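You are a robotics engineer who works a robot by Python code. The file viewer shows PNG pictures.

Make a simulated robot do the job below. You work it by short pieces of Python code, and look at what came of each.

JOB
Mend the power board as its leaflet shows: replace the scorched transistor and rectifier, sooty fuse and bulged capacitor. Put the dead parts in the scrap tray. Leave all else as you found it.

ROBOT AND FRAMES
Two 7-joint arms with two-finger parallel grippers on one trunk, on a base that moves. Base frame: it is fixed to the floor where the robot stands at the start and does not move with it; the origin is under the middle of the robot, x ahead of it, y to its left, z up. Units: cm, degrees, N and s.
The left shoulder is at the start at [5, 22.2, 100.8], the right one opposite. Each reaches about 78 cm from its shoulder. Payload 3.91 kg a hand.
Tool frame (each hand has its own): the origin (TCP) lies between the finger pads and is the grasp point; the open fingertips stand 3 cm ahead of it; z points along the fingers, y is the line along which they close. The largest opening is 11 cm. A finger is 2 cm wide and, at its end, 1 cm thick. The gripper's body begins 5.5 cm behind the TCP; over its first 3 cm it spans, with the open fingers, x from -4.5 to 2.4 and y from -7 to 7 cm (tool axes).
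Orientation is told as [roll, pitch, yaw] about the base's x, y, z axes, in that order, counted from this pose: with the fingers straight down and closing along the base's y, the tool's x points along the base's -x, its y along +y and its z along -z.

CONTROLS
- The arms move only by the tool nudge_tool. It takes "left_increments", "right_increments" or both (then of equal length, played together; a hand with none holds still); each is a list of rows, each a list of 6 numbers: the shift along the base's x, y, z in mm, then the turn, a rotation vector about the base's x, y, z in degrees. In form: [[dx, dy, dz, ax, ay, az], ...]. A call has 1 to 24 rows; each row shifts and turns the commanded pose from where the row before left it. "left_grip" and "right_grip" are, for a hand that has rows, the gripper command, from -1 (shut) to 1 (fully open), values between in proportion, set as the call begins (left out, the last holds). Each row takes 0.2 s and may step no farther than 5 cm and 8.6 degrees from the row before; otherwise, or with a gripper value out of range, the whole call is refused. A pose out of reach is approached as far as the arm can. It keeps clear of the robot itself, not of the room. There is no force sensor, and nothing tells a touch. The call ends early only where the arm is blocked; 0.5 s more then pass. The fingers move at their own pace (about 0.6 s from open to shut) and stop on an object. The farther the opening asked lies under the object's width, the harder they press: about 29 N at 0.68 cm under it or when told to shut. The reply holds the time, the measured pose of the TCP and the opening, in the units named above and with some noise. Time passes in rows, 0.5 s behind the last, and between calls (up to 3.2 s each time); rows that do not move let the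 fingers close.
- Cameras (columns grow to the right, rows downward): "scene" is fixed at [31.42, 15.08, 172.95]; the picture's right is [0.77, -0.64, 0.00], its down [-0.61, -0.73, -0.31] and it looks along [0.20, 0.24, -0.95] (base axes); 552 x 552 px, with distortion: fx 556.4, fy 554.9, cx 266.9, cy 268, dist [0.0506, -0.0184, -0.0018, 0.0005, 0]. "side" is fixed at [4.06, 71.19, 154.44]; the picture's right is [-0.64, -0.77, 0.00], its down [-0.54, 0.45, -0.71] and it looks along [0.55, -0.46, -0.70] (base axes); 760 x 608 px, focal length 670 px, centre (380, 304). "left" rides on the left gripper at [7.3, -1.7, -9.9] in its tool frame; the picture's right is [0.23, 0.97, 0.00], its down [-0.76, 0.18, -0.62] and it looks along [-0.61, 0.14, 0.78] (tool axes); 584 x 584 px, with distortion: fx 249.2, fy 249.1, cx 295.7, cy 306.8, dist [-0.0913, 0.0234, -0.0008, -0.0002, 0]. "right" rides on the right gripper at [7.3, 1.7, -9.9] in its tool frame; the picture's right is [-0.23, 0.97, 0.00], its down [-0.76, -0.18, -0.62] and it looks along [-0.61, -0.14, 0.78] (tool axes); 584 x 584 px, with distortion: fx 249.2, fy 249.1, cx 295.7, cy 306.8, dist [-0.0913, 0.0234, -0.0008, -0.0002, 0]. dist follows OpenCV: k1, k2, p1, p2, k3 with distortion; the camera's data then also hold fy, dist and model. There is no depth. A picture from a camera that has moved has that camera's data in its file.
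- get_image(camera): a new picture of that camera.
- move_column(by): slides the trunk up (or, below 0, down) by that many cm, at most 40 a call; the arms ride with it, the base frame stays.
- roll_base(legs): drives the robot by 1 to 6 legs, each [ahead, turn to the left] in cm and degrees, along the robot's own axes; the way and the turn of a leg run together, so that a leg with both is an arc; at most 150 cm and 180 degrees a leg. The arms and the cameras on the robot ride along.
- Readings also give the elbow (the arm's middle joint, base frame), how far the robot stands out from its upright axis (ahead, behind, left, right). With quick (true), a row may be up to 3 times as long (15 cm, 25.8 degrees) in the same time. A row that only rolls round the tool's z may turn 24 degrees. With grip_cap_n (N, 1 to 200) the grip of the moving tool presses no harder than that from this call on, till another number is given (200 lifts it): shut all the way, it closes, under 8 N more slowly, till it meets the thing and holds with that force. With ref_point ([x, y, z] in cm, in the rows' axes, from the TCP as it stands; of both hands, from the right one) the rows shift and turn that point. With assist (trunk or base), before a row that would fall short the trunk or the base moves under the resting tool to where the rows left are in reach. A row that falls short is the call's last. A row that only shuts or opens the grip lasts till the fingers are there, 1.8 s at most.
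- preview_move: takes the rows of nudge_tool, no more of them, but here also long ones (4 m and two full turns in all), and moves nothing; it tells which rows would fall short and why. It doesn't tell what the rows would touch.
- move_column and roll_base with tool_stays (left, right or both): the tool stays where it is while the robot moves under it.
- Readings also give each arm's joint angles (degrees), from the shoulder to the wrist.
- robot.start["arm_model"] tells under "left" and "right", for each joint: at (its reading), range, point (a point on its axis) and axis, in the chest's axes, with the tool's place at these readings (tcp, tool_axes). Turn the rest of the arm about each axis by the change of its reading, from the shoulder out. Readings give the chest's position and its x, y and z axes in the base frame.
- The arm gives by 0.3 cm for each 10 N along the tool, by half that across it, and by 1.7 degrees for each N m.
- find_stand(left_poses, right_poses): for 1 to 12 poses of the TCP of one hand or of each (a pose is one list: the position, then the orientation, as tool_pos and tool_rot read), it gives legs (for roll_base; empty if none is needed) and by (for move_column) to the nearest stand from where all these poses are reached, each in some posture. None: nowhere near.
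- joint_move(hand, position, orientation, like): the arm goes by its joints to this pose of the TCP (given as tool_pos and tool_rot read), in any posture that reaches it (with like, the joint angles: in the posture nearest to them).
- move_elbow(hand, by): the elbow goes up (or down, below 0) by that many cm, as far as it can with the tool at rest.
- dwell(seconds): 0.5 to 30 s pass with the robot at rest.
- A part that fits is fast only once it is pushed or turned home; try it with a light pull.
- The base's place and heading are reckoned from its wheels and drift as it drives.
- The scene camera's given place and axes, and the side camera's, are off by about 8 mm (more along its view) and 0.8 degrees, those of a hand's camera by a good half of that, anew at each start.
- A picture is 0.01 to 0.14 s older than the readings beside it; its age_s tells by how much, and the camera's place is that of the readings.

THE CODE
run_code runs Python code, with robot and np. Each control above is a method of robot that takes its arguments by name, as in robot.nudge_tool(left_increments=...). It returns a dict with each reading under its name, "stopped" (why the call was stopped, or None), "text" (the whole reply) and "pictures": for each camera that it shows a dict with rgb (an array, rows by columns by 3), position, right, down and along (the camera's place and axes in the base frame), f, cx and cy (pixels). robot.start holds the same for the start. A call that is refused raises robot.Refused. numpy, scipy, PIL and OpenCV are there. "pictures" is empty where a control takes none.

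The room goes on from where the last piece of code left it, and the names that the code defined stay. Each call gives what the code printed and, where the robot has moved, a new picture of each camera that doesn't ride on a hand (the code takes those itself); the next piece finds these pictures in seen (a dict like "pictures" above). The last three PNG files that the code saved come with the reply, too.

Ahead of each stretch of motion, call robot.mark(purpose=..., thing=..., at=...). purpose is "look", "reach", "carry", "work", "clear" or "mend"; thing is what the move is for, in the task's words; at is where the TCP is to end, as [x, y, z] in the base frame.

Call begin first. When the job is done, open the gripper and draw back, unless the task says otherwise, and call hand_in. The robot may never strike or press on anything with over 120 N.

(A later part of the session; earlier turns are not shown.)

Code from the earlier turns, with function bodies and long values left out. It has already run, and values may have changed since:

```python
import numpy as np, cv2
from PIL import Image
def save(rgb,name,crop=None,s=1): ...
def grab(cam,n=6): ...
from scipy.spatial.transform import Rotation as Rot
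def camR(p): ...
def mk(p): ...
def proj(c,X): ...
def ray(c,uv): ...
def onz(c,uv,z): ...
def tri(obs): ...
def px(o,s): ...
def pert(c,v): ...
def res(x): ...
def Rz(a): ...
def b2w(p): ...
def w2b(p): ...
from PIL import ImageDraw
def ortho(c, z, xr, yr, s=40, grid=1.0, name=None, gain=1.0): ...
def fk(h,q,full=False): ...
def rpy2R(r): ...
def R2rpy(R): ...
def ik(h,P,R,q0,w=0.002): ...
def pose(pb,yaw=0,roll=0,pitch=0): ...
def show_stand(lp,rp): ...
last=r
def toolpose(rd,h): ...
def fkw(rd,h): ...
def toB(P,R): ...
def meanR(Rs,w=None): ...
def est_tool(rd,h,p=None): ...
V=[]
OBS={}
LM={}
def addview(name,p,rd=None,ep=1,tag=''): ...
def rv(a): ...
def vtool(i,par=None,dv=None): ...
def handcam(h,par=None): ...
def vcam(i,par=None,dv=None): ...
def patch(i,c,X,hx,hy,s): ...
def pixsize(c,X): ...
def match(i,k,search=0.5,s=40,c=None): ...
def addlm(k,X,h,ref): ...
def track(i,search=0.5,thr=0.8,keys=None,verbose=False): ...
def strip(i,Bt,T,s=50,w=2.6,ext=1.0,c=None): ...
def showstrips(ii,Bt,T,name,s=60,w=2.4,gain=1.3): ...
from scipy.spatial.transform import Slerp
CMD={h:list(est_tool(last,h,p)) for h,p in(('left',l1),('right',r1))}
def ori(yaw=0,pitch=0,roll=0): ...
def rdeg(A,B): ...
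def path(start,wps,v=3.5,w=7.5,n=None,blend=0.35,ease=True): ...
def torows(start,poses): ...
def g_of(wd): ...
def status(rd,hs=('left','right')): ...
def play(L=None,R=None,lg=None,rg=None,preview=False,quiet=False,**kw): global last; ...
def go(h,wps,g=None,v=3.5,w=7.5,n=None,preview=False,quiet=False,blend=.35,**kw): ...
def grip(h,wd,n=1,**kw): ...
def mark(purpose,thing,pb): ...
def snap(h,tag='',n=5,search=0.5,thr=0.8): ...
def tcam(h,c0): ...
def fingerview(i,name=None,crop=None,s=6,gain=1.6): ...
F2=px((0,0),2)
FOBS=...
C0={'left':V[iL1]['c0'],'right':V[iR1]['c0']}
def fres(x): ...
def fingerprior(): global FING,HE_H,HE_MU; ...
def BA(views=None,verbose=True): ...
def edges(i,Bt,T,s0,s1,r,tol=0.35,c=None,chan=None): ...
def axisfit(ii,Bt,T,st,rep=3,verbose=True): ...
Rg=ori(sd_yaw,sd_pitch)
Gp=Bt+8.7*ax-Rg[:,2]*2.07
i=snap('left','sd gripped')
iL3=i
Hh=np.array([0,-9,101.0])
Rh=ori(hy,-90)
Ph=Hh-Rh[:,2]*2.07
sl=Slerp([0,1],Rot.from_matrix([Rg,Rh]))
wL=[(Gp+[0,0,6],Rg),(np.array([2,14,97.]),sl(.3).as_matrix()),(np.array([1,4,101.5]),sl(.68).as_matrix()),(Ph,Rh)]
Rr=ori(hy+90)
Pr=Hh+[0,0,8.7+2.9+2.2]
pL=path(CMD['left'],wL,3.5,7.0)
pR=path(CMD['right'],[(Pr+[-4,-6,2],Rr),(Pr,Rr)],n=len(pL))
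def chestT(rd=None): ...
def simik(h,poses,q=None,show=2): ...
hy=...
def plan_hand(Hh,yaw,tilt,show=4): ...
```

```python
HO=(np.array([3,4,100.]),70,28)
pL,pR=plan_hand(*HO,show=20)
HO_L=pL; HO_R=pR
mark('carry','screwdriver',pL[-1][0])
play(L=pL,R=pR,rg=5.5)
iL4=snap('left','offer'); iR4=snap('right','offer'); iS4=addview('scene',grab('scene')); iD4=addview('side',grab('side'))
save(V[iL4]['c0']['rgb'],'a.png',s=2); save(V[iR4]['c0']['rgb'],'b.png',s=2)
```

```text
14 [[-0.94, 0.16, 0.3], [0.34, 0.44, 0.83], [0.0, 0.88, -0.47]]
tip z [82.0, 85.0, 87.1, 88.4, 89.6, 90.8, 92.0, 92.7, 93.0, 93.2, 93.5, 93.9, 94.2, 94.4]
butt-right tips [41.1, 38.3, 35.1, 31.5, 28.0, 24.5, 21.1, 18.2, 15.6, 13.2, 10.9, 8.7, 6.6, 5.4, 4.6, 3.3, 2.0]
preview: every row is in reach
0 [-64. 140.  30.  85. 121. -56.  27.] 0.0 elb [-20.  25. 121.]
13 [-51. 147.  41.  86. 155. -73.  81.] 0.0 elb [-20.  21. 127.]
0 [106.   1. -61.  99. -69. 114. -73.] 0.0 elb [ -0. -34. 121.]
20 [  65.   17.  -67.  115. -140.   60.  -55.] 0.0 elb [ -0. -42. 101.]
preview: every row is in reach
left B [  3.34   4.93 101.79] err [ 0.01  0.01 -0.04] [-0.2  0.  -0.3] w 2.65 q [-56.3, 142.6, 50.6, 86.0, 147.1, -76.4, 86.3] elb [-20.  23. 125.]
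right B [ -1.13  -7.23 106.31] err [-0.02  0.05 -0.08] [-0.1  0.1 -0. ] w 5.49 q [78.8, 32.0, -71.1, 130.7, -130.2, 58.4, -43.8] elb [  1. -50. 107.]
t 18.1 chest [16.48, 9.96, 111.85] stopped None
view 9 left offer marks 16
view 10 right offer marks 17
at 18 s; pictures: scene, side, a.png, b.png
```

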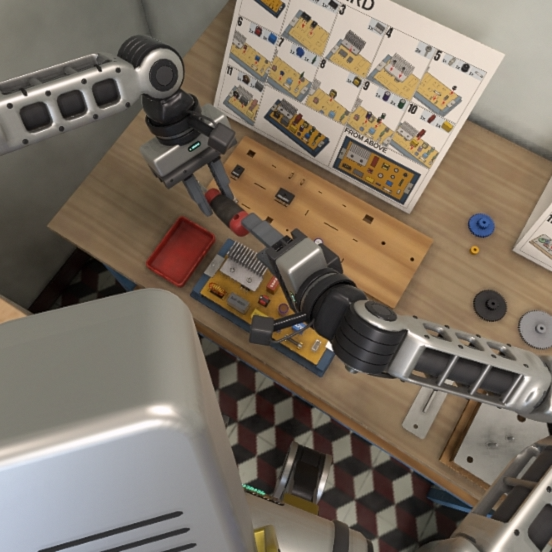

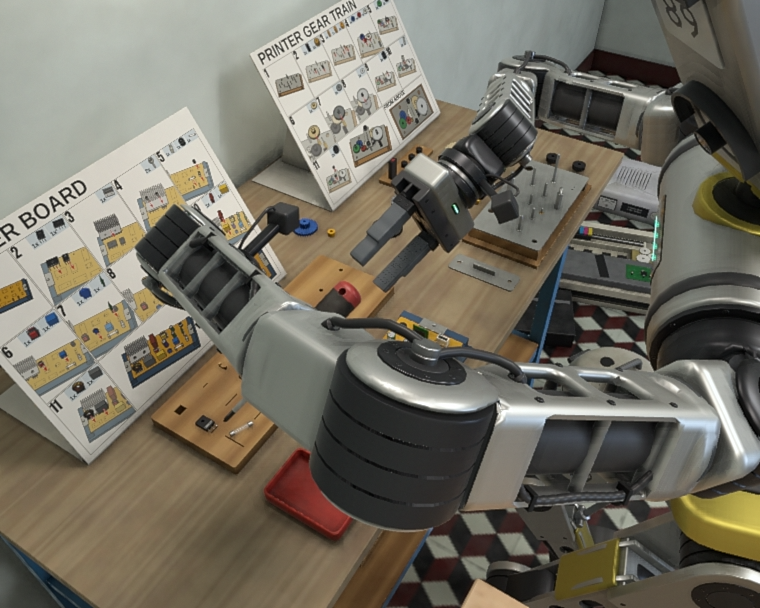

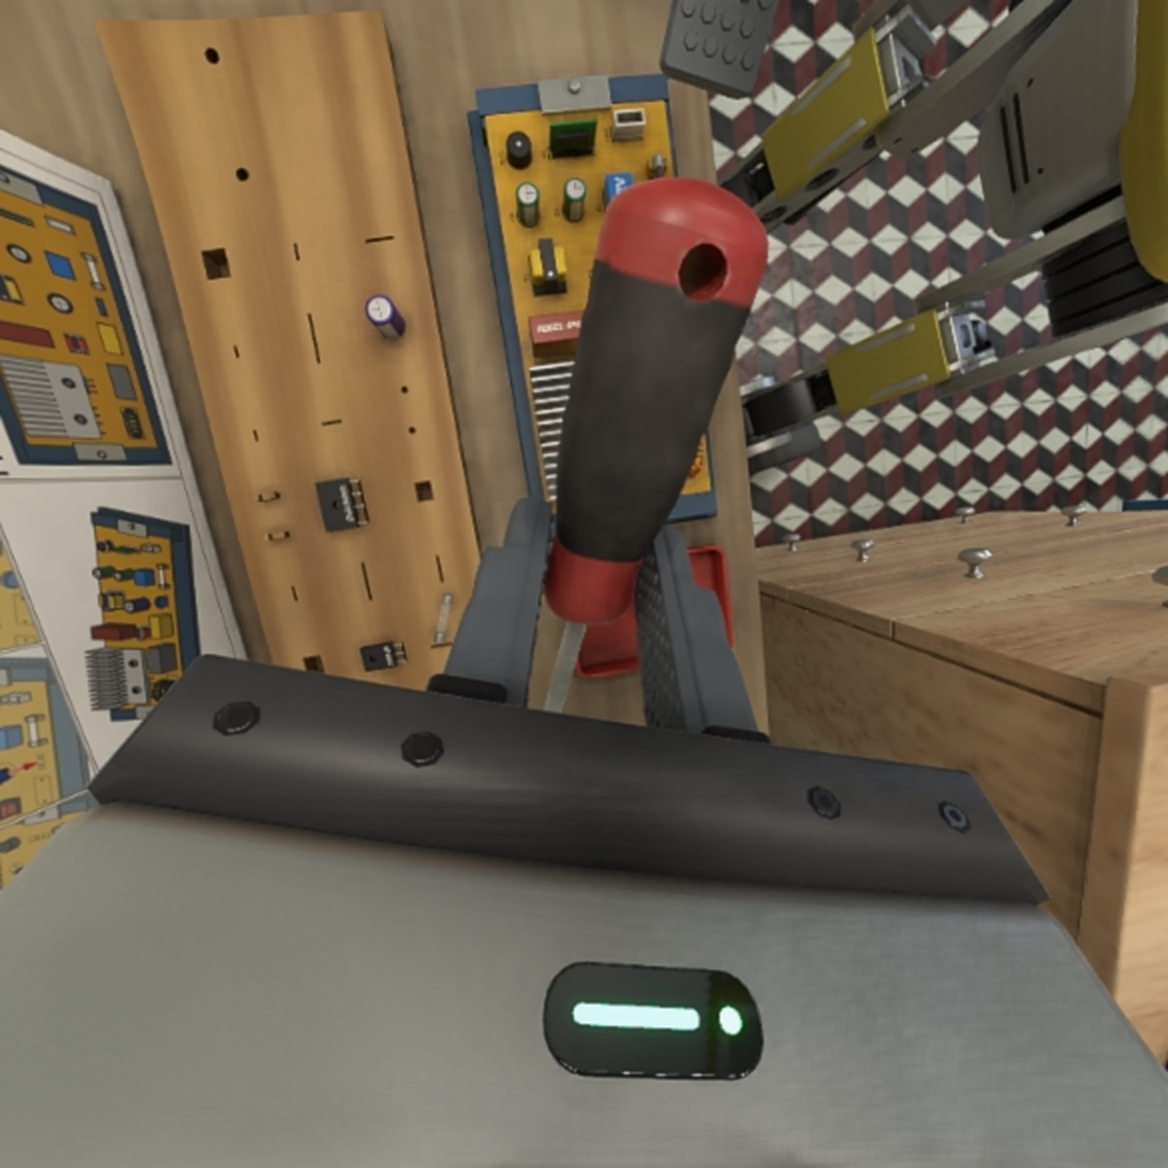

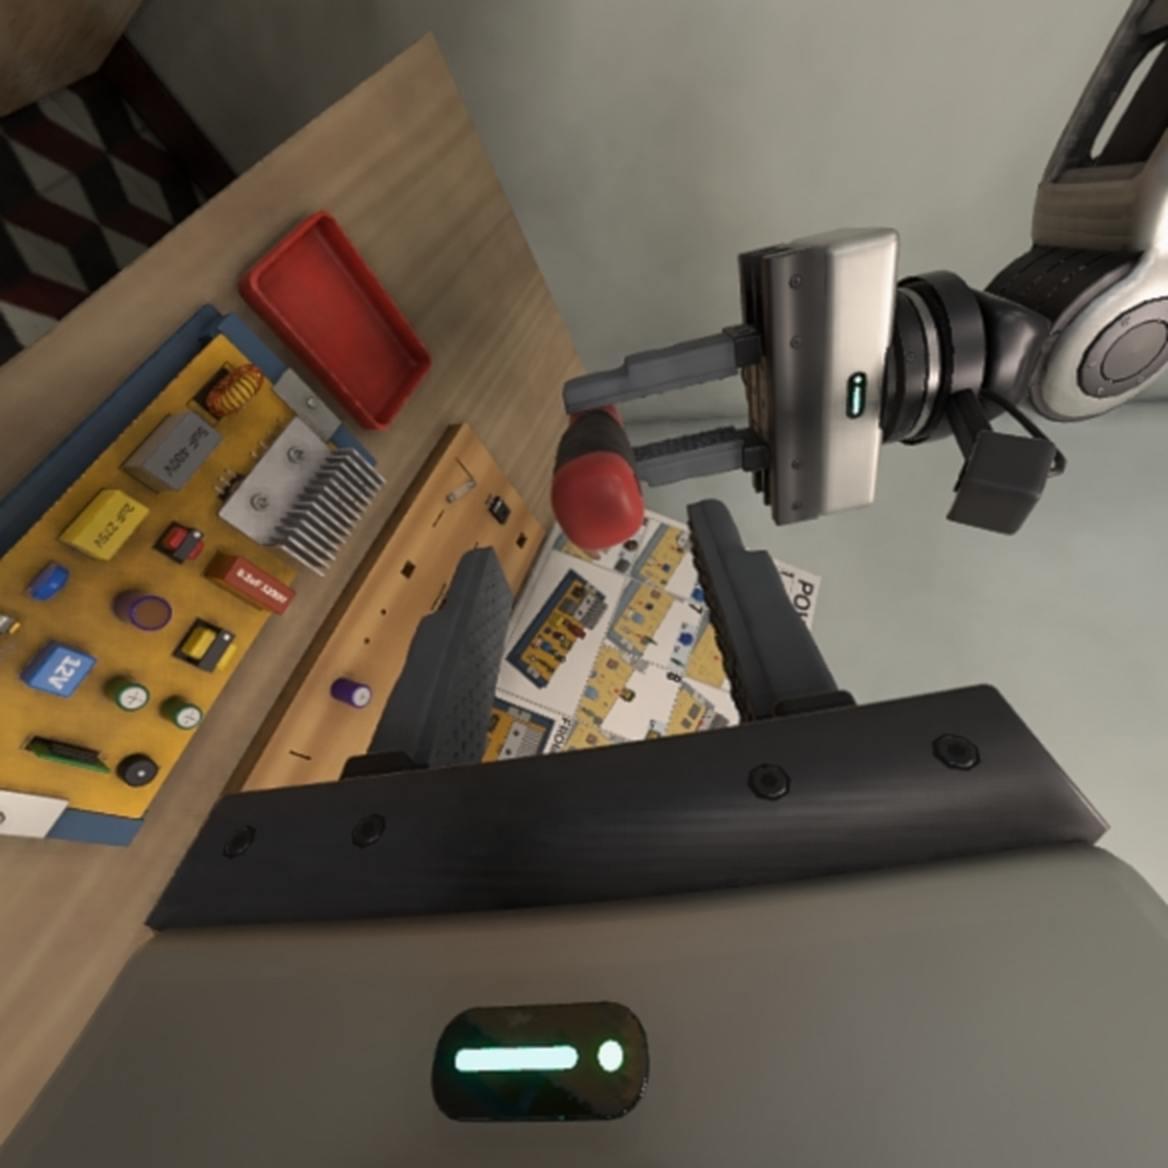

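```python
LM['sdhole']['on']=False
for i in(iL3,iL4,iR4): OBS.pop((i,'sdhole'),None)
FOBS+=[('right',5.49,1,-1,F2(492,547)),('right',5.49,1,1,F2(688,503)),('right',5.49,-1,-1,F2(514,598))]
FOBS=FOBS[:-3]
for rep in range(2):
    print([track(i,.4,0.8) for i in (iL4,iR4,iS4,iD4)]); BA(verbose=5 if rep==1 else False)
# axis in the left tool frame
PL,RL=vtool(iL4); PR_,RR_=vtool(iR4)
b0=PL+RL@[8.7,0,2.07]; t0=PL+RL@[-12,0,2.07]
b1,t1=axisfit([iL4,iD4,iS4],b0,t0,{iL4:[(.9,1.6,1.6),(2.8,4,1.6),(4.5,6,1.6),(12,14,.3)],iD4:[(1,1.8,1.6),(2.8,4,1.6),(19.5,20.1,.25)],iS4:[(2.8,4,1.6),(4.5,6,1.6)]})
print('in left',RL.T@(b1-PL),RL.T@(t1-PL)); print('in right',RR_.T@(b1-PR_),RR_.T@(t1-PR_))
print(PL-CMD['left'][0],rdeg(CMD['left'][1],RL),PR_-CMD['right'][0],rdeg(CMD['right'][1],RR_))
showstrips([iL4,iD4,iS4,iR4],b1,t1,'a.png',s=55,w=2.3)
```

```text
[16, 18, 20, 9]
[16, 17, 20, 9]
left [-0.07  0.06  0.09  0.36 -0.15  0.11] sd [0.04 0.02 0.07 0.06 0.08 0.07]
right [ 0.2  -0.01  0.34  0.02 -0.31  0.17] sd [0.04 0.02 0.07 0.06 0.08 0.07]
8 left sd gripped 1 med px 0.05 [-0.04 -0.03 -0.03  0.01  0.01 -0.02]
9 left offer 16 med px 0.08 [ 0.05  0.01 -0.04  0.   -0.01  0.05]
10 right offer 17 med px 0.1 [-0.02  0.04 -0.03  0.04  0.01 -0.02]
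11 scene  20 med px 0.08 [0. 0. 0. 0. 0. 0.]
12 side  9 med px 0.07 [0. 0. 0. 0. 0. 0.]
[((9, 0.9, np.float64(1.85)), -0.09), ((9, 2.8, np.float64(1.68)), 0.1), ((9, 4.5, np.float64(1.64)), 0.08), ((9, 12, np.float64(0.33)), -0.03), ((12, 1, np.float64(1.64)), 0.04), ((12, 2.8, np.float64(1.65)), 0.03), ((12, 19.5, np.float64(0.25)), 0.01), ((11, 2.8, np.float64(1.6)), -0.06), ((11, 4.5, np.float64(1.58)), -0.08)]
in left [ 8.69984855 -0.05809525  2.08354653] [-11.99957777   0.06184016   1.84751836]
in right [-0.10348249  0.04062081  4.85344752] [-0.06088733  0.23897211 25.55357279]
[ 0.06748497  0.01660786 -0.07526256] [-0.22932118 -0.02151626 -0.17853865] [ 0.0062513   0.06875872 -0.10546045] [-0.05615495  0.15020389 -0.05204459]
at 18 s; pictures: a.png
```

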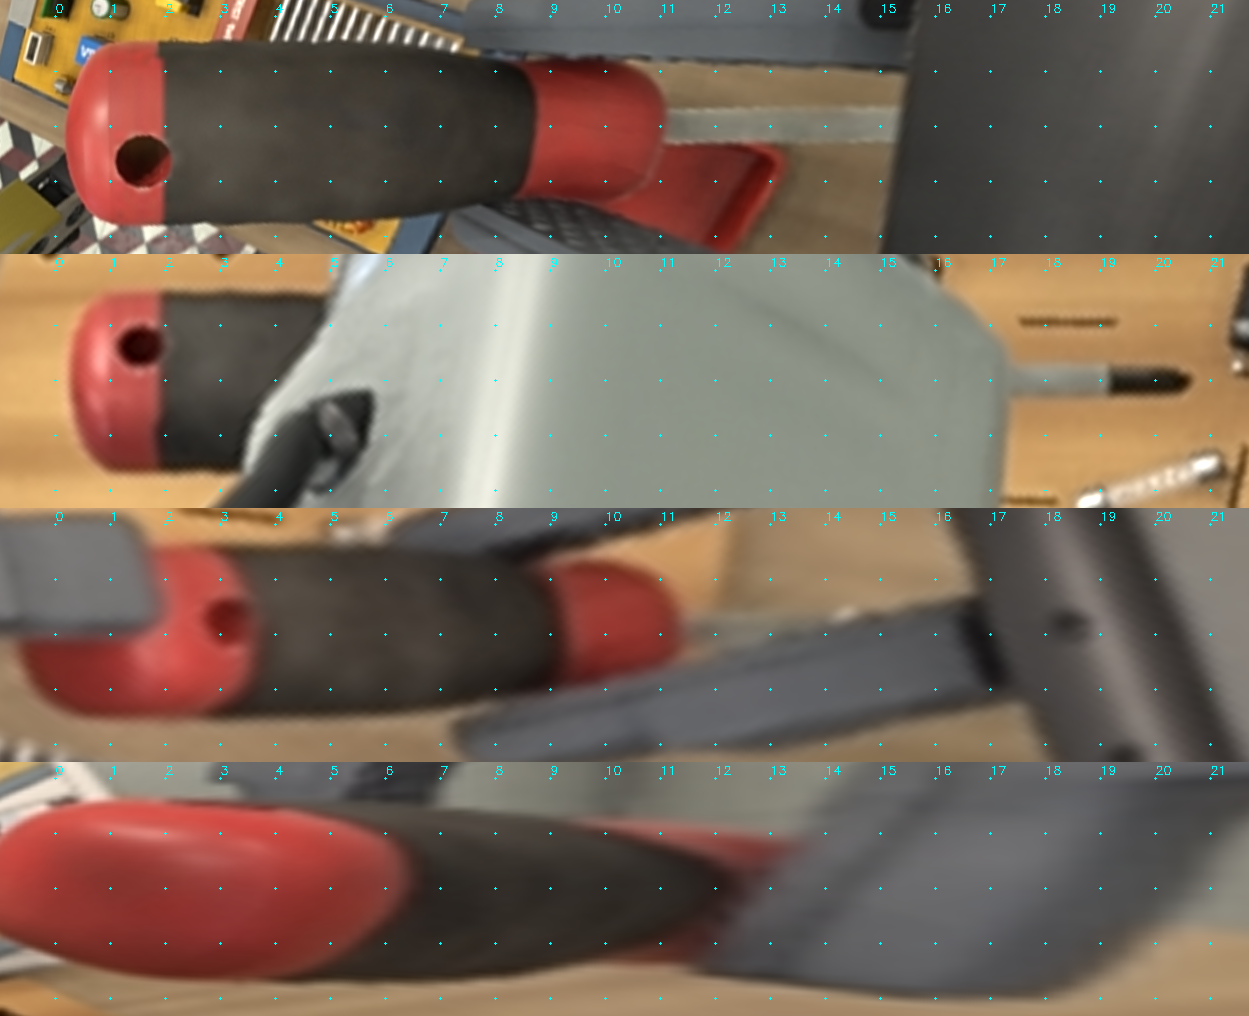

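```python
b1,t1=axisfit([iL4,iD4,iS4],b1,t1,{iL4:[(2.8,4,1.6),(4.5,6,1.6),(12,14,.3)],iD4:[(1,1.8,1.6),(2.8,4,1.6),(19.5,20.1,.25)],iS4:[(2.8,4,1.6),(4.5,6,1.6)]})
print('in left',RL.T@(b1-PL),RL.T@(t1-PL)); print('in right',RR_.T@(b1-PR_),RR_.T@(t1-PR_))
u=(t1-b1)/np.linalg.norm(t1-b1)
dR=Rot.align_vectors([u],[RR_[:,2]])[0].as_matrix(); print(np.degrees(Rot.from_matrix(dR).as_rotvec()))
tgt=b1+4.0*u; Pn=CMD['right'][0]+(tgt-PR_); Rn=dR@CMD['right'][1]
mark('reach','screwdriver',Pn)
go('right',[(Pn,Rn)],v=2.2)
iL5=snap('left','ho'); iR5=snap('right','ho'); iS5=addview('scene',grab('scene')); iD5=addview('side',grab('side'))
save(V[iL5]['c0']['rgb'],'a.png',s=2); save(V[iR5]['c0']['rgb'],'b.png',s=2)
```

```text
[((9, 2.8, np.float64(1.66)), 0.04), ((9, 4.5, np.float64(1.64)), 0.04), ((9, 12, np.float64(0.33)), 0.0), ((12, 1, np.float64(1.64)), 0.06), ((12, 2.8, np.float64(1.64)), 0.04), ((12, 19.5, np.float64(0.25)), 0.01), ((11, 2.8, np.float64(1.6)), -0.08), ((11, 4.5, np.float64(1.58)), -0.1)]
in left [8.70165211 0.0054812  1.97614896] [-12.00140026  -0.0248112    1.95114724]
in right [-0.03964687  0.14787095  4.85207791] [-0.14778883  0.13554513 25.55488143]
[-0.08091209 -0.12055063 -0.26392309]
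right B [  1.63  -0.02 102.28] err [-0.01 -0.12 -0.06] [0.  0.3 0.3] w 5.49 q [74.9, 19.5, -76.3, 114.9, -138.4, 53.6, -46.2] elb [  1. -43. 105.]
t 19.7 chest [16.48, 9.95, 111.85] stopped None
view 13 left ho marks 16
view 14 right ho marks 9
at 20 s; pictures: scene, side, a.png, b.png
```

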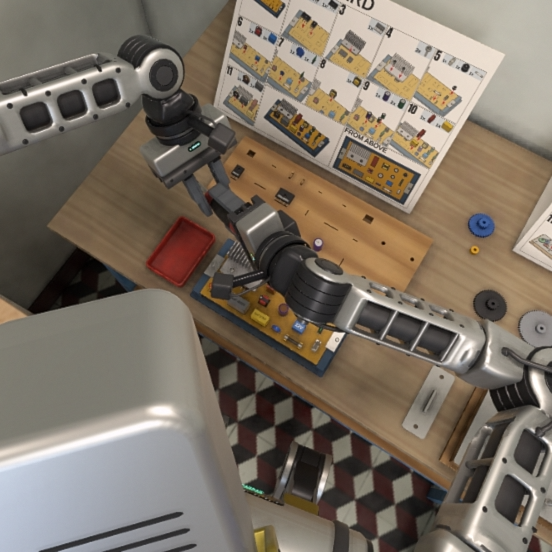

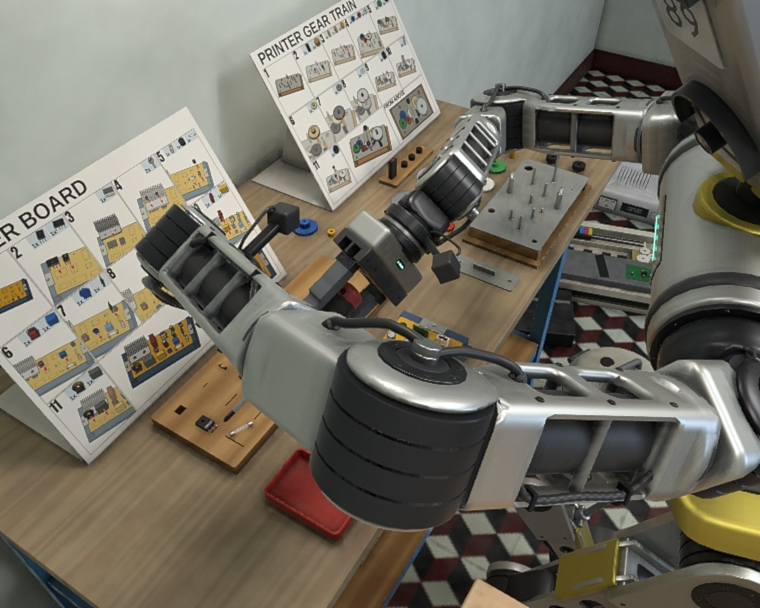

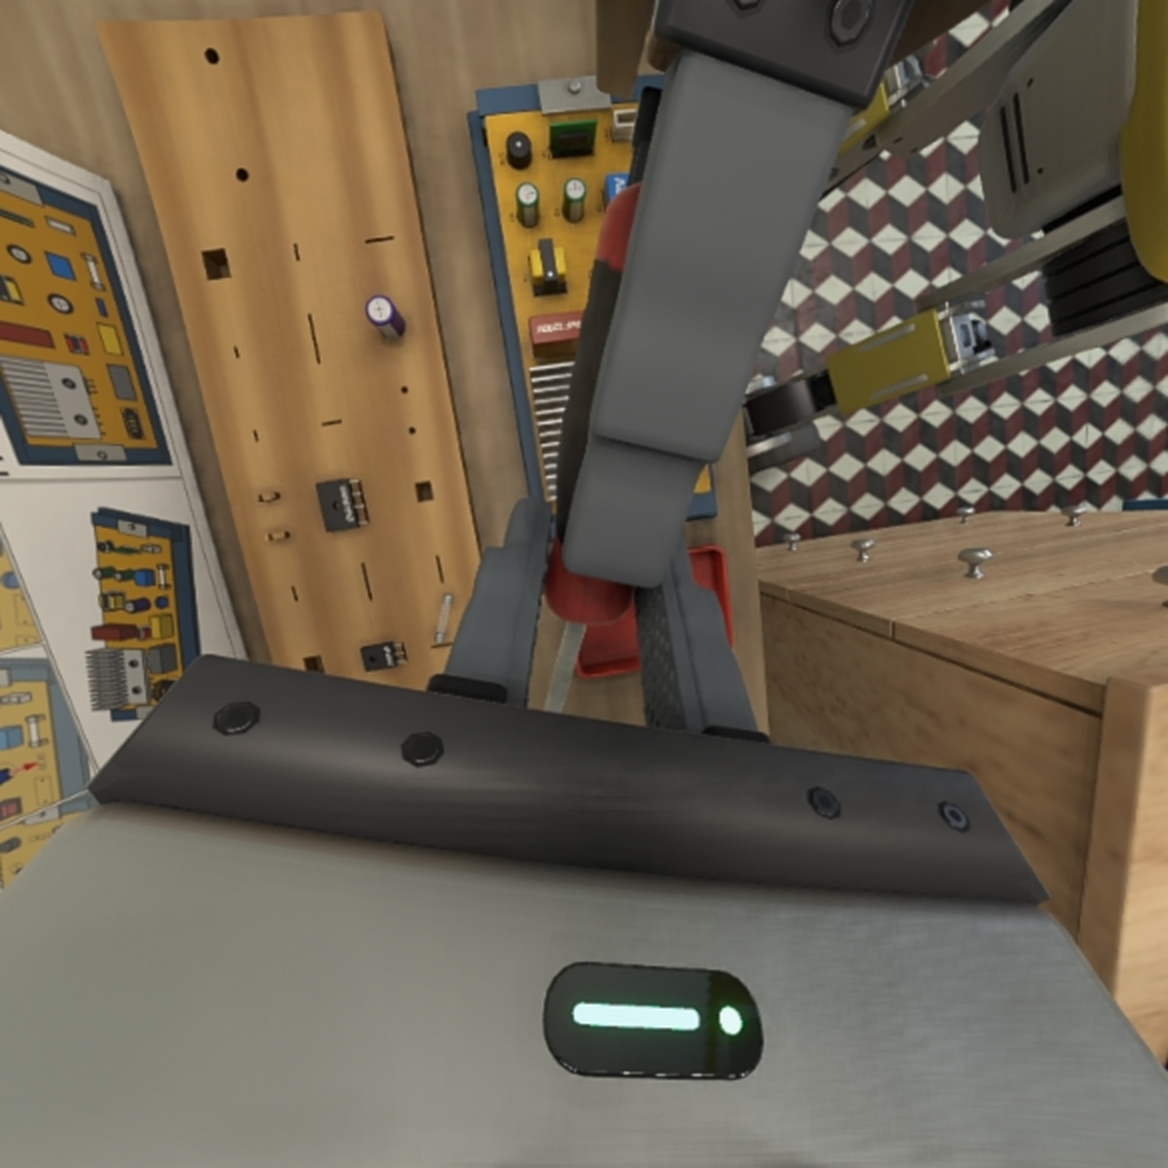

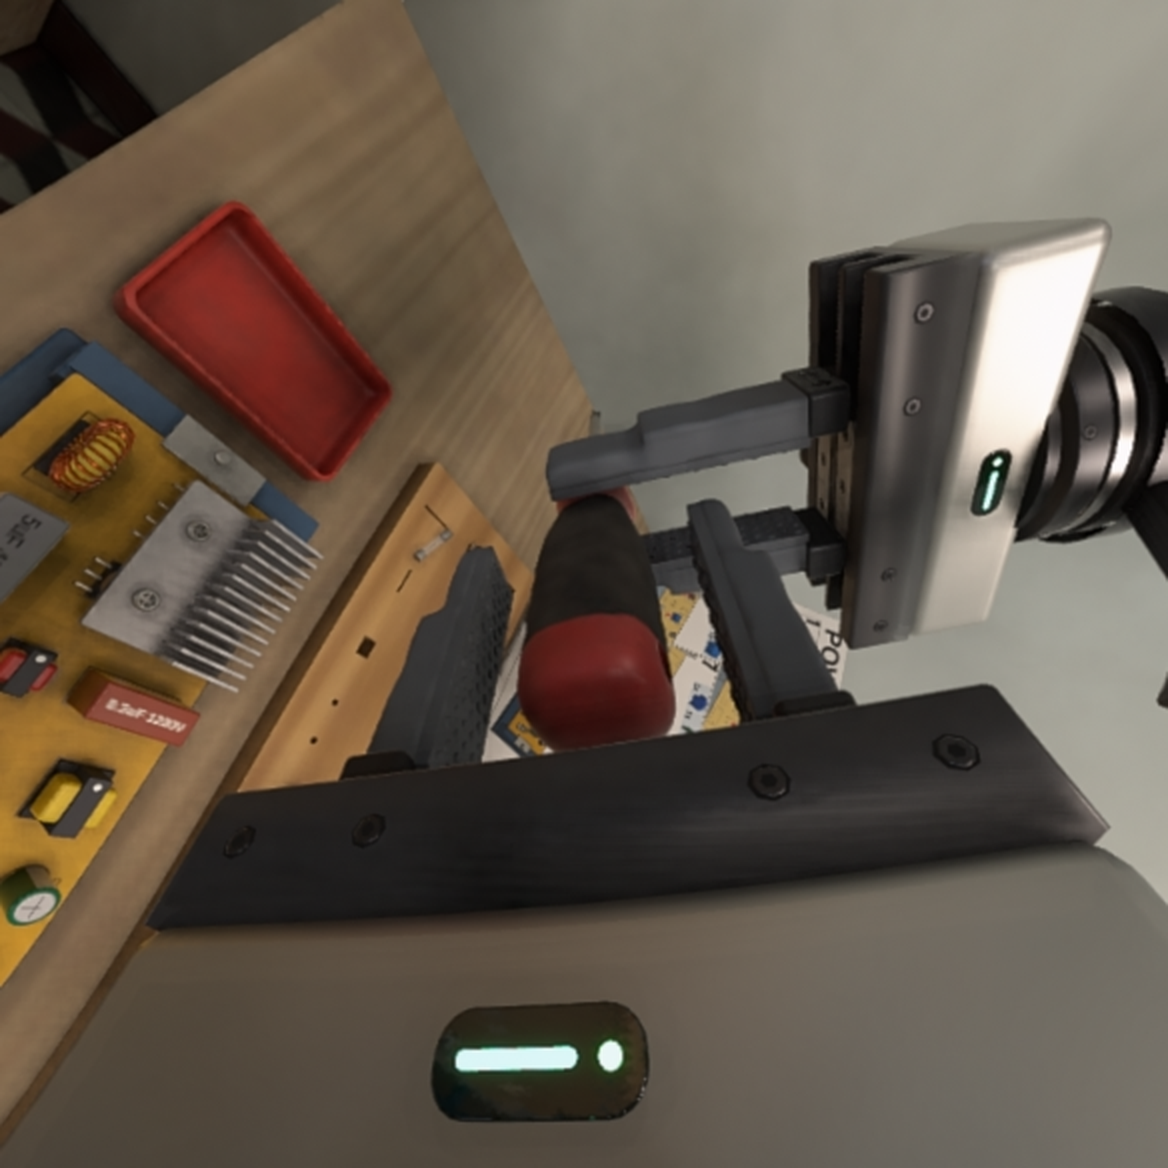

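```python
BA(verbose=4)
PL,RL=vtool(iL5); PR_,RR_=vtool(iR5)
print('right in left',RL.T@(PR_-PL),(RL.T@RR_).round(3).tolist())
c=tcam('left',V[iL5]['c0'])
for uv,z in [((594,432),-2.3),((718,458),-2.3),((680,55),-2.5),((850,105),-2.5),((566,545),-1.65),((668,562),-1.65)]: print(onz(c,F2(*uv),z).round(2))
```

```text
left [-0.06  0.06  0.1   0.37 -0.16  0.11] sd [0.04 0.02 0.06 0.06 0.08 0.07]
right [ 0.21 -0.01  0.35  0.03 -0.33  0.17] sd [0.04 0.02 0.06 0.06 0.07 0.07]
13 left ho 16 med px 0.05 [ 0.03  0.01 -0.02  0.01  0.    0.02]
14 right ho 9 med px 0.11 [ 0.02  0.02  0.02 -0.01  0.01 -0.04]
right in left [ 4.8200353  -0.05814551  2.04186621] [[0.004, 0.001, -1.0], [1.0, -0.002, 0.004], [-0.002, -1.0, -0.001]]
[ 4.81 -1.12 -2.3 ]
[ 4.87  0.85 -2.3 ]
[ 8.95 -1.17 -2.5 ]
[ 9.03  0.74 -2.5 ]
[ 2.4  -1.1  -1.65]
[ 2.48  0.89 -1.65]
at 20 s; pictures: none, as the robot has not moved
```

```python
HO_G={h:(CMD[h][0].copy(),CMD[h][1].copy()) for h in CMD}
grip('right',0)
def spheres(h,P,R,w=5,sd=False):
    s=[((0,sg*(w/2+.7),z),1.2) for sg in(-1,1) for z in(2,0,-2,-4)]
    s+=[((x,y,z),2.0) for x in(-2.3,.6) for y in(-4,-1.5,1.5,4) for z in(-7.3,-10)]
    s+=[((0,0,-13),4.2),((0,0,-16),4.2),((0,0,-19),6),((8.3,-1.9 if h=='left' else 1.9,-11),2.9),((5.5,0,-14),2.2)]
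    if sd: s+=[((0,0,z),1.6) for z in(-3,0,3,5.5)]+[((0,0,z),.4) for z in(8,10,12,14,16.3)]
    return np.array([P+R@np.array(p) for p,_ in s]),np.array([r for _,r in s])
def gap(pl,pr,wl=5,sd=True):
    a,ra=spheres('left',*pl,wl); b,rb=spheres('right',*pr,3.2,sd)
    return float((np.linalg.norm(a[:,None]-b[None],axis=2)-ra[:,None]-rb[None]).min())
def ang_path(start,P1,R1,roll,n,lift=0):
    # swing from start to (P1,R1) while rolling about the tool's z by roll (R1 is given before the roll)
    wt=np.ones(n); wt[0]=wt[-1]=.5; ts=np.cumsum(wt)/wt.sum(); sl=Slerp([0,1],Rot.from_matrix([start[1],R1]))
    return [(start[0]+(P1-start[0])*t+[0,0,lift*np.sin(np.pi*t)],sl(min(t,1)).as_matrix()@Rz(roll*t)) for t in ts]
scA=LM['screwA']['X'].copy(); scB=LM['screwB']['X'].copy(); print(scA,scB)
PLc,RLc=CMD['left']
Pw=np.array([0.5,13.5,88.5]); Rw=rv([-20,0,0])@ori(-20); print(Rw[:,2])
sl=Slerp([0,1],Rot.from_matrix([RLc,Rw]))
wL=[(PLc-RLc[:,2]*4.5,RLc),(np.array([4,17,104.]),sl(.3).as_matrix()),(np.array([2,17,96.]),sl(.75).as_matrix()),(Pw,Rw)]
pL=[tuple(CMD['left'])]+path(CMD['left'],wL,3.5,7.5); print(len(pL))
q=simik('left',pL,show=4)
c=dict(C0['left']); m,Rm=handcam('left'); c['C']=Pw+Rw@m; c['R']=Rw@Rm; print(c['C'],proj(c,[scA,scB]))
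Pv=scA+[0,0,16.7+4]; Rv=ori(-20)
q=simik('right',path(CMD['right'],[(Pv,Rv)]),show=4)
```

```text
right B [  1.65  -0.07 102.29] err [ 0.01 -0.16 -0.05] [0.  0.2 0.2] w 2.9 q [74.9, 19.6, -76.3, 115.0, -138.4, 53.6, -46.2] elb [  1. -43. 105.]
t 20.3 chest [16.48, 9.95, 111.85] stopped None
[-0.38804428  0.07068238 83.49207589] [-0.41662559 -3.33764862 83.51474335]
[ 0.         -0.34202014 -0.93969262]
16
0 [-56. 143.  51.  86. 147. -76.  87.] 0.0 elb [-20.  23. 125.]
4 [-56. 138.  52.  75. 143. -88.  64.] 0.0 elb [-22.  25. 124.]
8 [-60. 132.  55.  78. 134. -86.  33.] 0.0 elb [-23.  27. 121.]
12 [-66. 125.  56.  89. 125. -75.   8.] 0.0 elb [-25.  29. 118.]
15 [-66. 127.  46.  96. 125. -58.  -8.] 0.0 elb [-24.  28. 118.]
[-6.86250342 17.72755    97.38773918] [[164.49044585 235.95995835]
 [136.81094249 235.42702615]]
0 [  77.   18.  -76.  114. -134.   57.  -47.] 0.0 elb [  2. -43. 106.]
4 [  90.    7.  -75.   98. -105.   79.  -57.] 0.0 elb [  2. -37. 112.]
8 [ 97.  -8. -76.  72. -88. 101. -66.] 0.0 elb [ -1. -29. 116.]
9 [ 98. -11. -77.  68. -87. 104. -68.] 0.0 elb [ -1. -28. 116.]
at 20 s; pictures: scene, side
```

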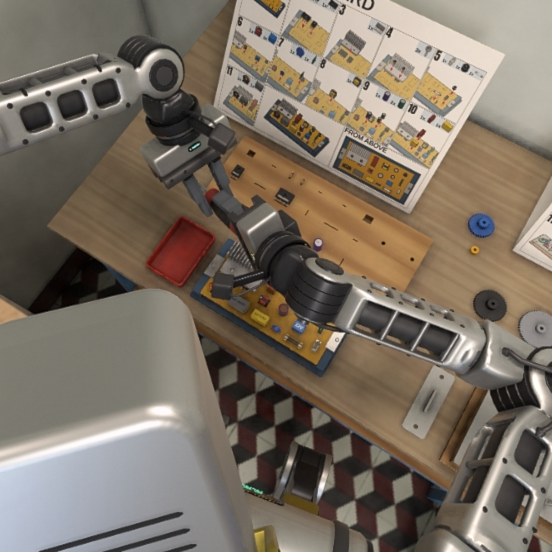

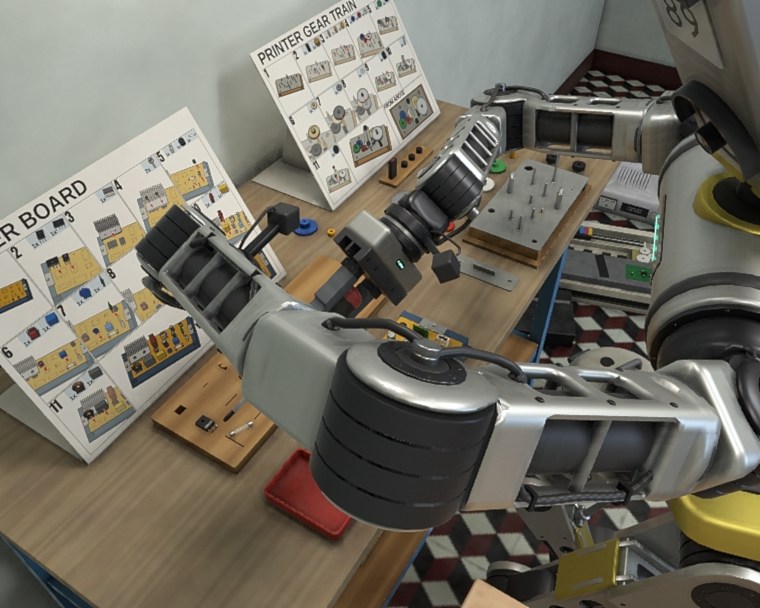

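```python
Pv=scA+[0,0,16.7+4]
pR=[tuple(CMD['right'])]*5+ang_path(CMD['right'],Pv,ori(-20),115,19,lift=1.0)
pLx=pL+[pL[-1]]*(len(pR)-len(pL))
print([round(gap(a,b),1) for a,b in zip(pLx,pR)])
print([round(float((p+R@[0,0,16.7])[2]),1) for p,R in pR])
print(max(np.linalg.norm(r[3:]) for r in torows(CMD['right'],pR)))
play(L=pL,R=pR,preview=True)
rows=torows(CMD['right'],pR[5:])+[[0,0,0,0,0,-24]]*5
print(robot.preview_move(right_increments=rows)['text'])
print([round(gap((Pw,Rw),(scA+[0,0,16.5],ori(a))),1) for a in range(0,360,30)])
```

```text
[0.4, 0.8, 2.2, 3.1, 4.4, 5.4, 5.8, 5.3, 4.8, 4.4, 4.1, 4.0, 3.5, 2.9, 3.1, 3.6, 3.8, 4.2, 4.7, 5.4, 6.2, 7.0, 7.9, 8.3]
[94.5, 94.5, 94.5, 94.5, 94.5, 94.2, 93.6, 93.1, 92.5, 92.0, 91.5, 91.0, 90.6, 90.2, 89.7, 89.4, 89.0, 88.6, 88.3, 88.1, 87.8, 87.7, 87.5, 87.5]
7.248644550534948
preview: every row is in reach
every row is in reach
[6.4, 6.9, 8.0, 8.2, 7.4, 6.5, 6.4, 6.9, 6.4, 3.7, 4.2, 6.5]
at 20 s; pictures: scene, side
```

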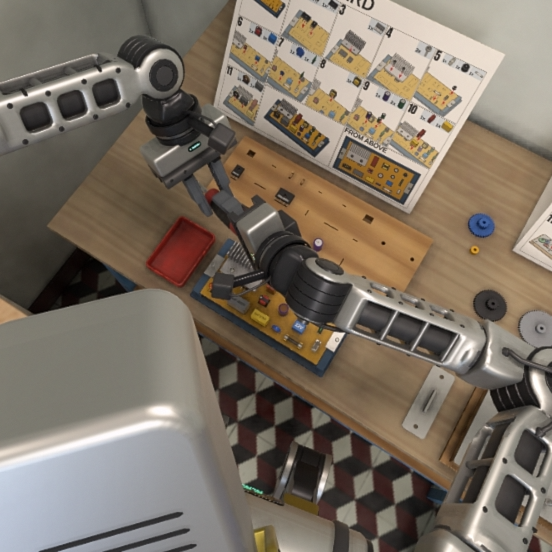

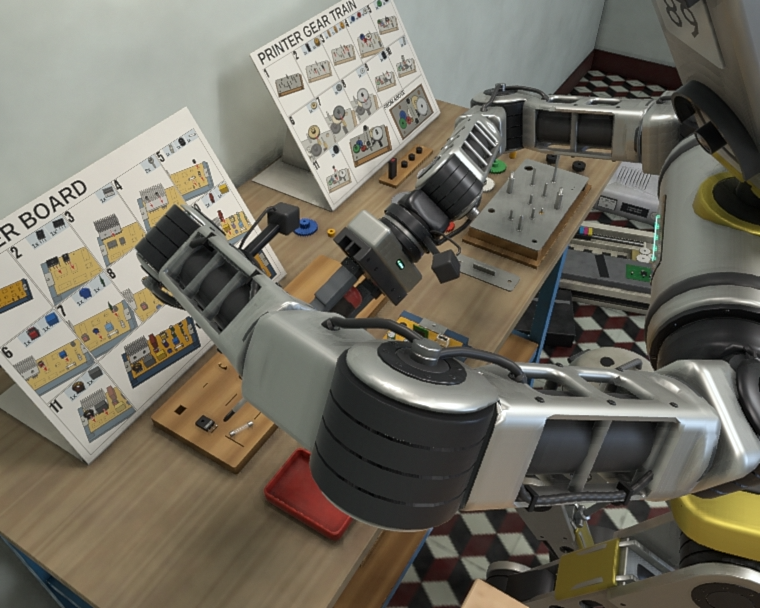

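```python
mark('clear','screwdriver',Pw)
grip('left',5.0)
mark('carry','screwdriver',Pv)
play(L=pL[1:],R=pR[1:])
iL6=snap('left','wait'); iR6=snap('right','above A'); iS6=addview('scene',grab('scene')); iD6=addview('side',grab('side'))
save(V[iL6]['c0']['rgb'],'a.png',s=2); save(V[iR6]['c0']['rgb'],'b.png',s=2)
```

```text
left B [  3.33   4.92 101.77] err [-0.    0.01 -0.05] [-0.2  0.   0.3] w 4.97 q [-56.2, 142.4, 50.5, 86.2, 147.2, -76.1, 86.7] elb [-20.  23. 124.]
t 20.9 chest [16.48, 9.95, 111.85] stopped None
left B [ 0.54 13.43 88.56] err [ 0.04 -0.07  0.06] [-0.1 -0.  -0. ] w 4.97 q [-61.7, 130.0, 39.3, 96.2, 129.6, -55.8, -10.6] elb [-24.  28. 120.]
right B [ -0.56  -0.04 104.14] err [-0.17 -0.11 -0.06] [-0.2 -0.2 -0.1] w 2.9 q [100.3, -10.3, -79.8, 68.0, -83.7, 101.6, 47.3] elb [ -1. -28. 117.]
t 25.9 chest [16.41, 9.89, 111.64] stopped None
view 17 left wait marks 10
view 18 right above A marks 15
at 26 s; pictures: scene, side, a.png, b.png
```

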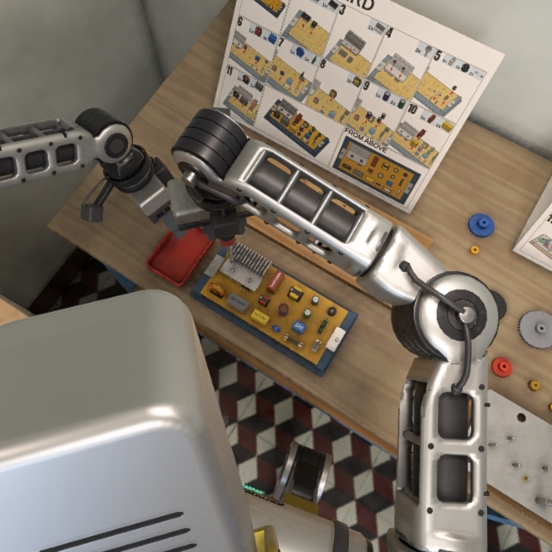

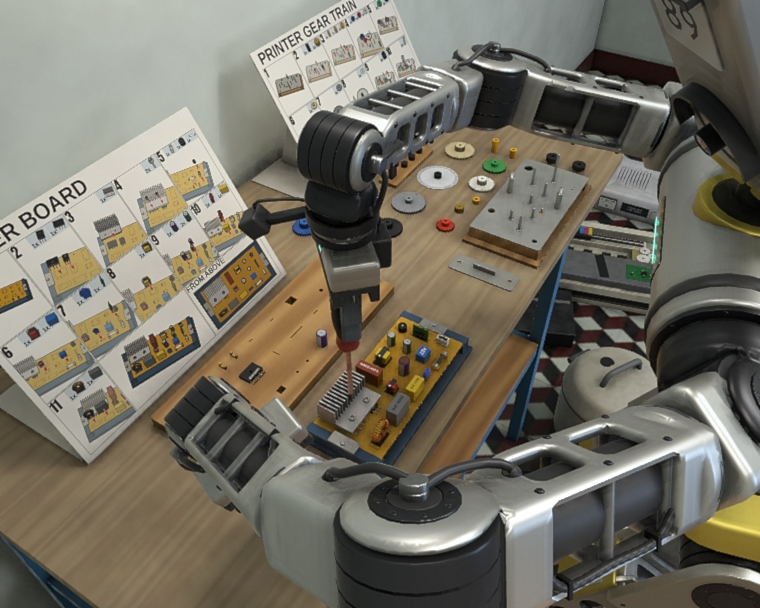

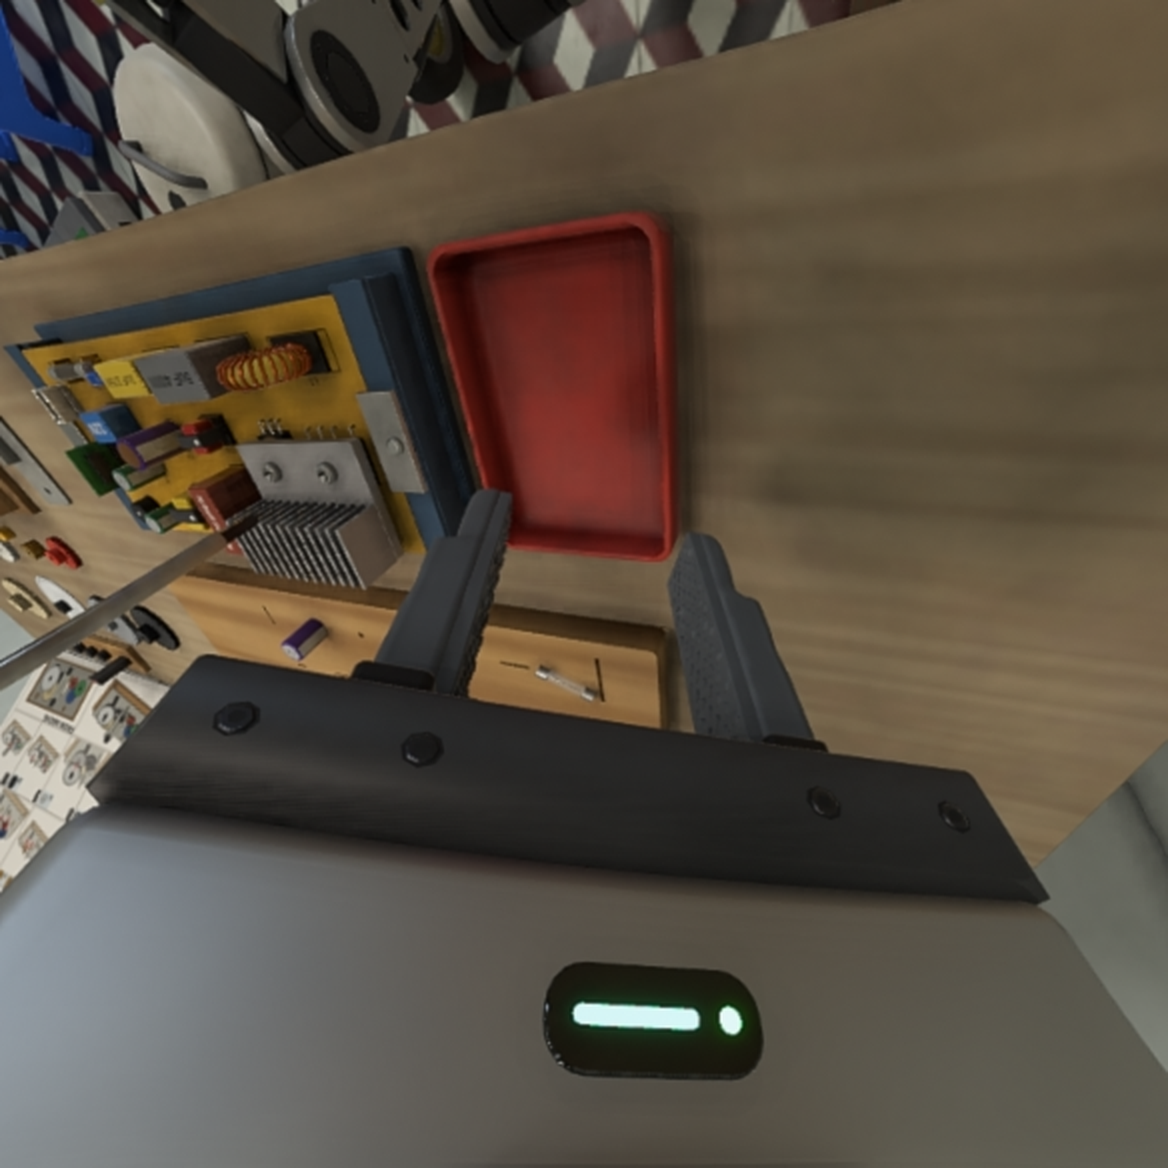

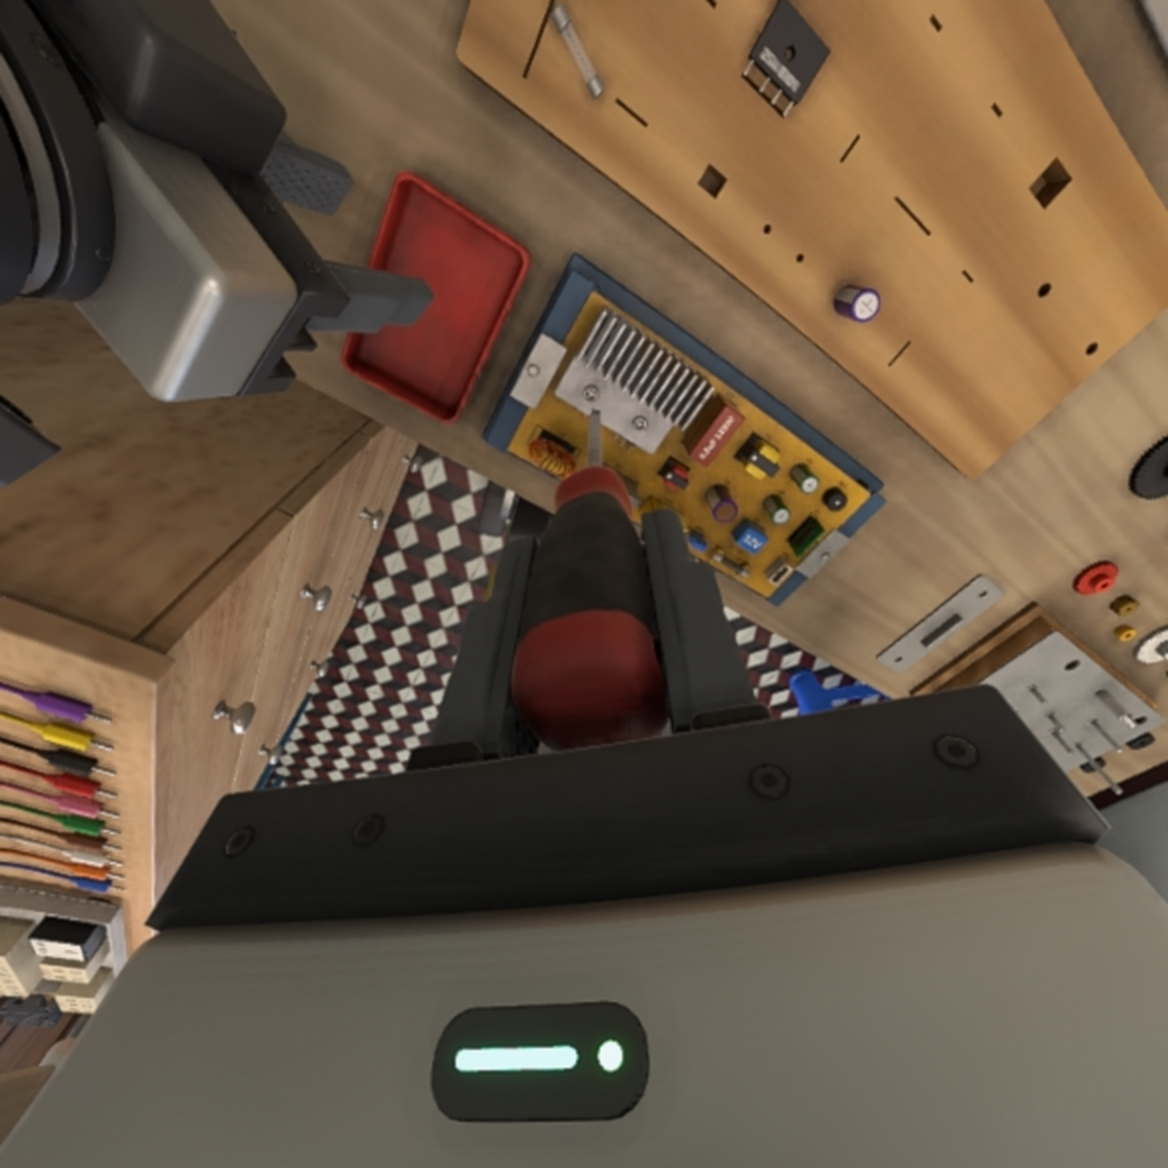

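```python
for rep in range(2):
    print([track(i,.4,0.8) for i in (iL6,iR6,iS6,iD6)]); BA(verbose=4 if rep==1 else False)
def zoom(i,X,half=30,s=12,gain=None,pts=(),name=None,rot=0,c=None):
    c=c or vcam(i); u=proj(c,X)[0]; o=(int(round(u[0]))-half,int(round(u[1]))-half)
    a=np.asarray(c['rgb'],np.float32); a=cv2.copyMakeBorder(a,200,200,200,200,cv2.BORDER_CONSTANT)[o[1]+200:o[1]+200+2*half,o[0]+200:o[0]+200+2*half]
    if gain is None: gain=245/np.percentile(a,99.5)
    a=cv2.resize(a*gain,None,fx=s,fy=s,interpolation=cv2.INTER_CUBIC)
    im=Image.fromarray(np.clip(a,0,255).astype(np.uint8)); d=ImageDraw.Draw(im)
    for p in pts:
        q=(proj(c,p)[0]-o+.5)*s; d.ellipse([q[0]-2,q[1]-2,q[0]+2,q[1]+2],fill=(255,0,0))
    ZO[i]=px(o,s); 
    if name: im.save(name)
    return im
ZO={}
def side_by(ims,name):
    Wd=sum(i.width for i in ims); o=Image.new('RGB',(Wd,max(i.height for i in ims))); x=0
    for i in ims: o.paste(i,(x,0)); x+=i.width
    o.save(name)
P,R=vtool(iR6); tip=P+R@[0,0,16.7]; scA=LM['screwA']['X'].copy(); scB=LM['screwB']['X'].copy(); print(tip,scA,scB)
zoom(iL6,(tip+scA)/2,45,14,pts=[tip,scA,scB],name='a.png')
side_by([zoom(iR6,(tip+scA)/2,24,16,pts=[tip,scA,scB]),zoom(iD6,(tip+scA)/2,32,12,pts=[tip,scA,scB])],'b.png')
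showstrips([iL6,iD6,iR6],P+R@[0,0,-4],tip,'c.png',s=55,w=1.9,gain=1.7)
```

```text
[10, 17, 13, 17]
[10, 17, 13, 17]
left [-0.04  0.05  0.1   0.36 -0.16  0.1 ] sd [0.03 0.02 0.05 0.06 0.07 0.06]
right [ 0.24  0.    0.35  0.04 -0.32  0.18] sd [0.03 0.02 0.05 0.05 0.06 0.07]
17 left wait 10 med px 0.12 [-0.01 -0.02 -0.01 -0.02 -0.   -0.02]
18 right above A 17 med px 0.13 [ 0.07  0.01 -0.03  0.04 -0.01 -0.01]
19 scene  13 med px 0.08 [0. 0. 0. 0. 0. 0.]
20 side  17 med px 0.07 [0. 0. 0. 0. 0. 0.]
[-0.40856696 -0.10290662 87.39496327] [-0.42178923  0.06235157 83.51566098] [-0.44620693 -3.3443203  83.54069633]
at 26 s; pictures: a.png, b.png, c.png
```

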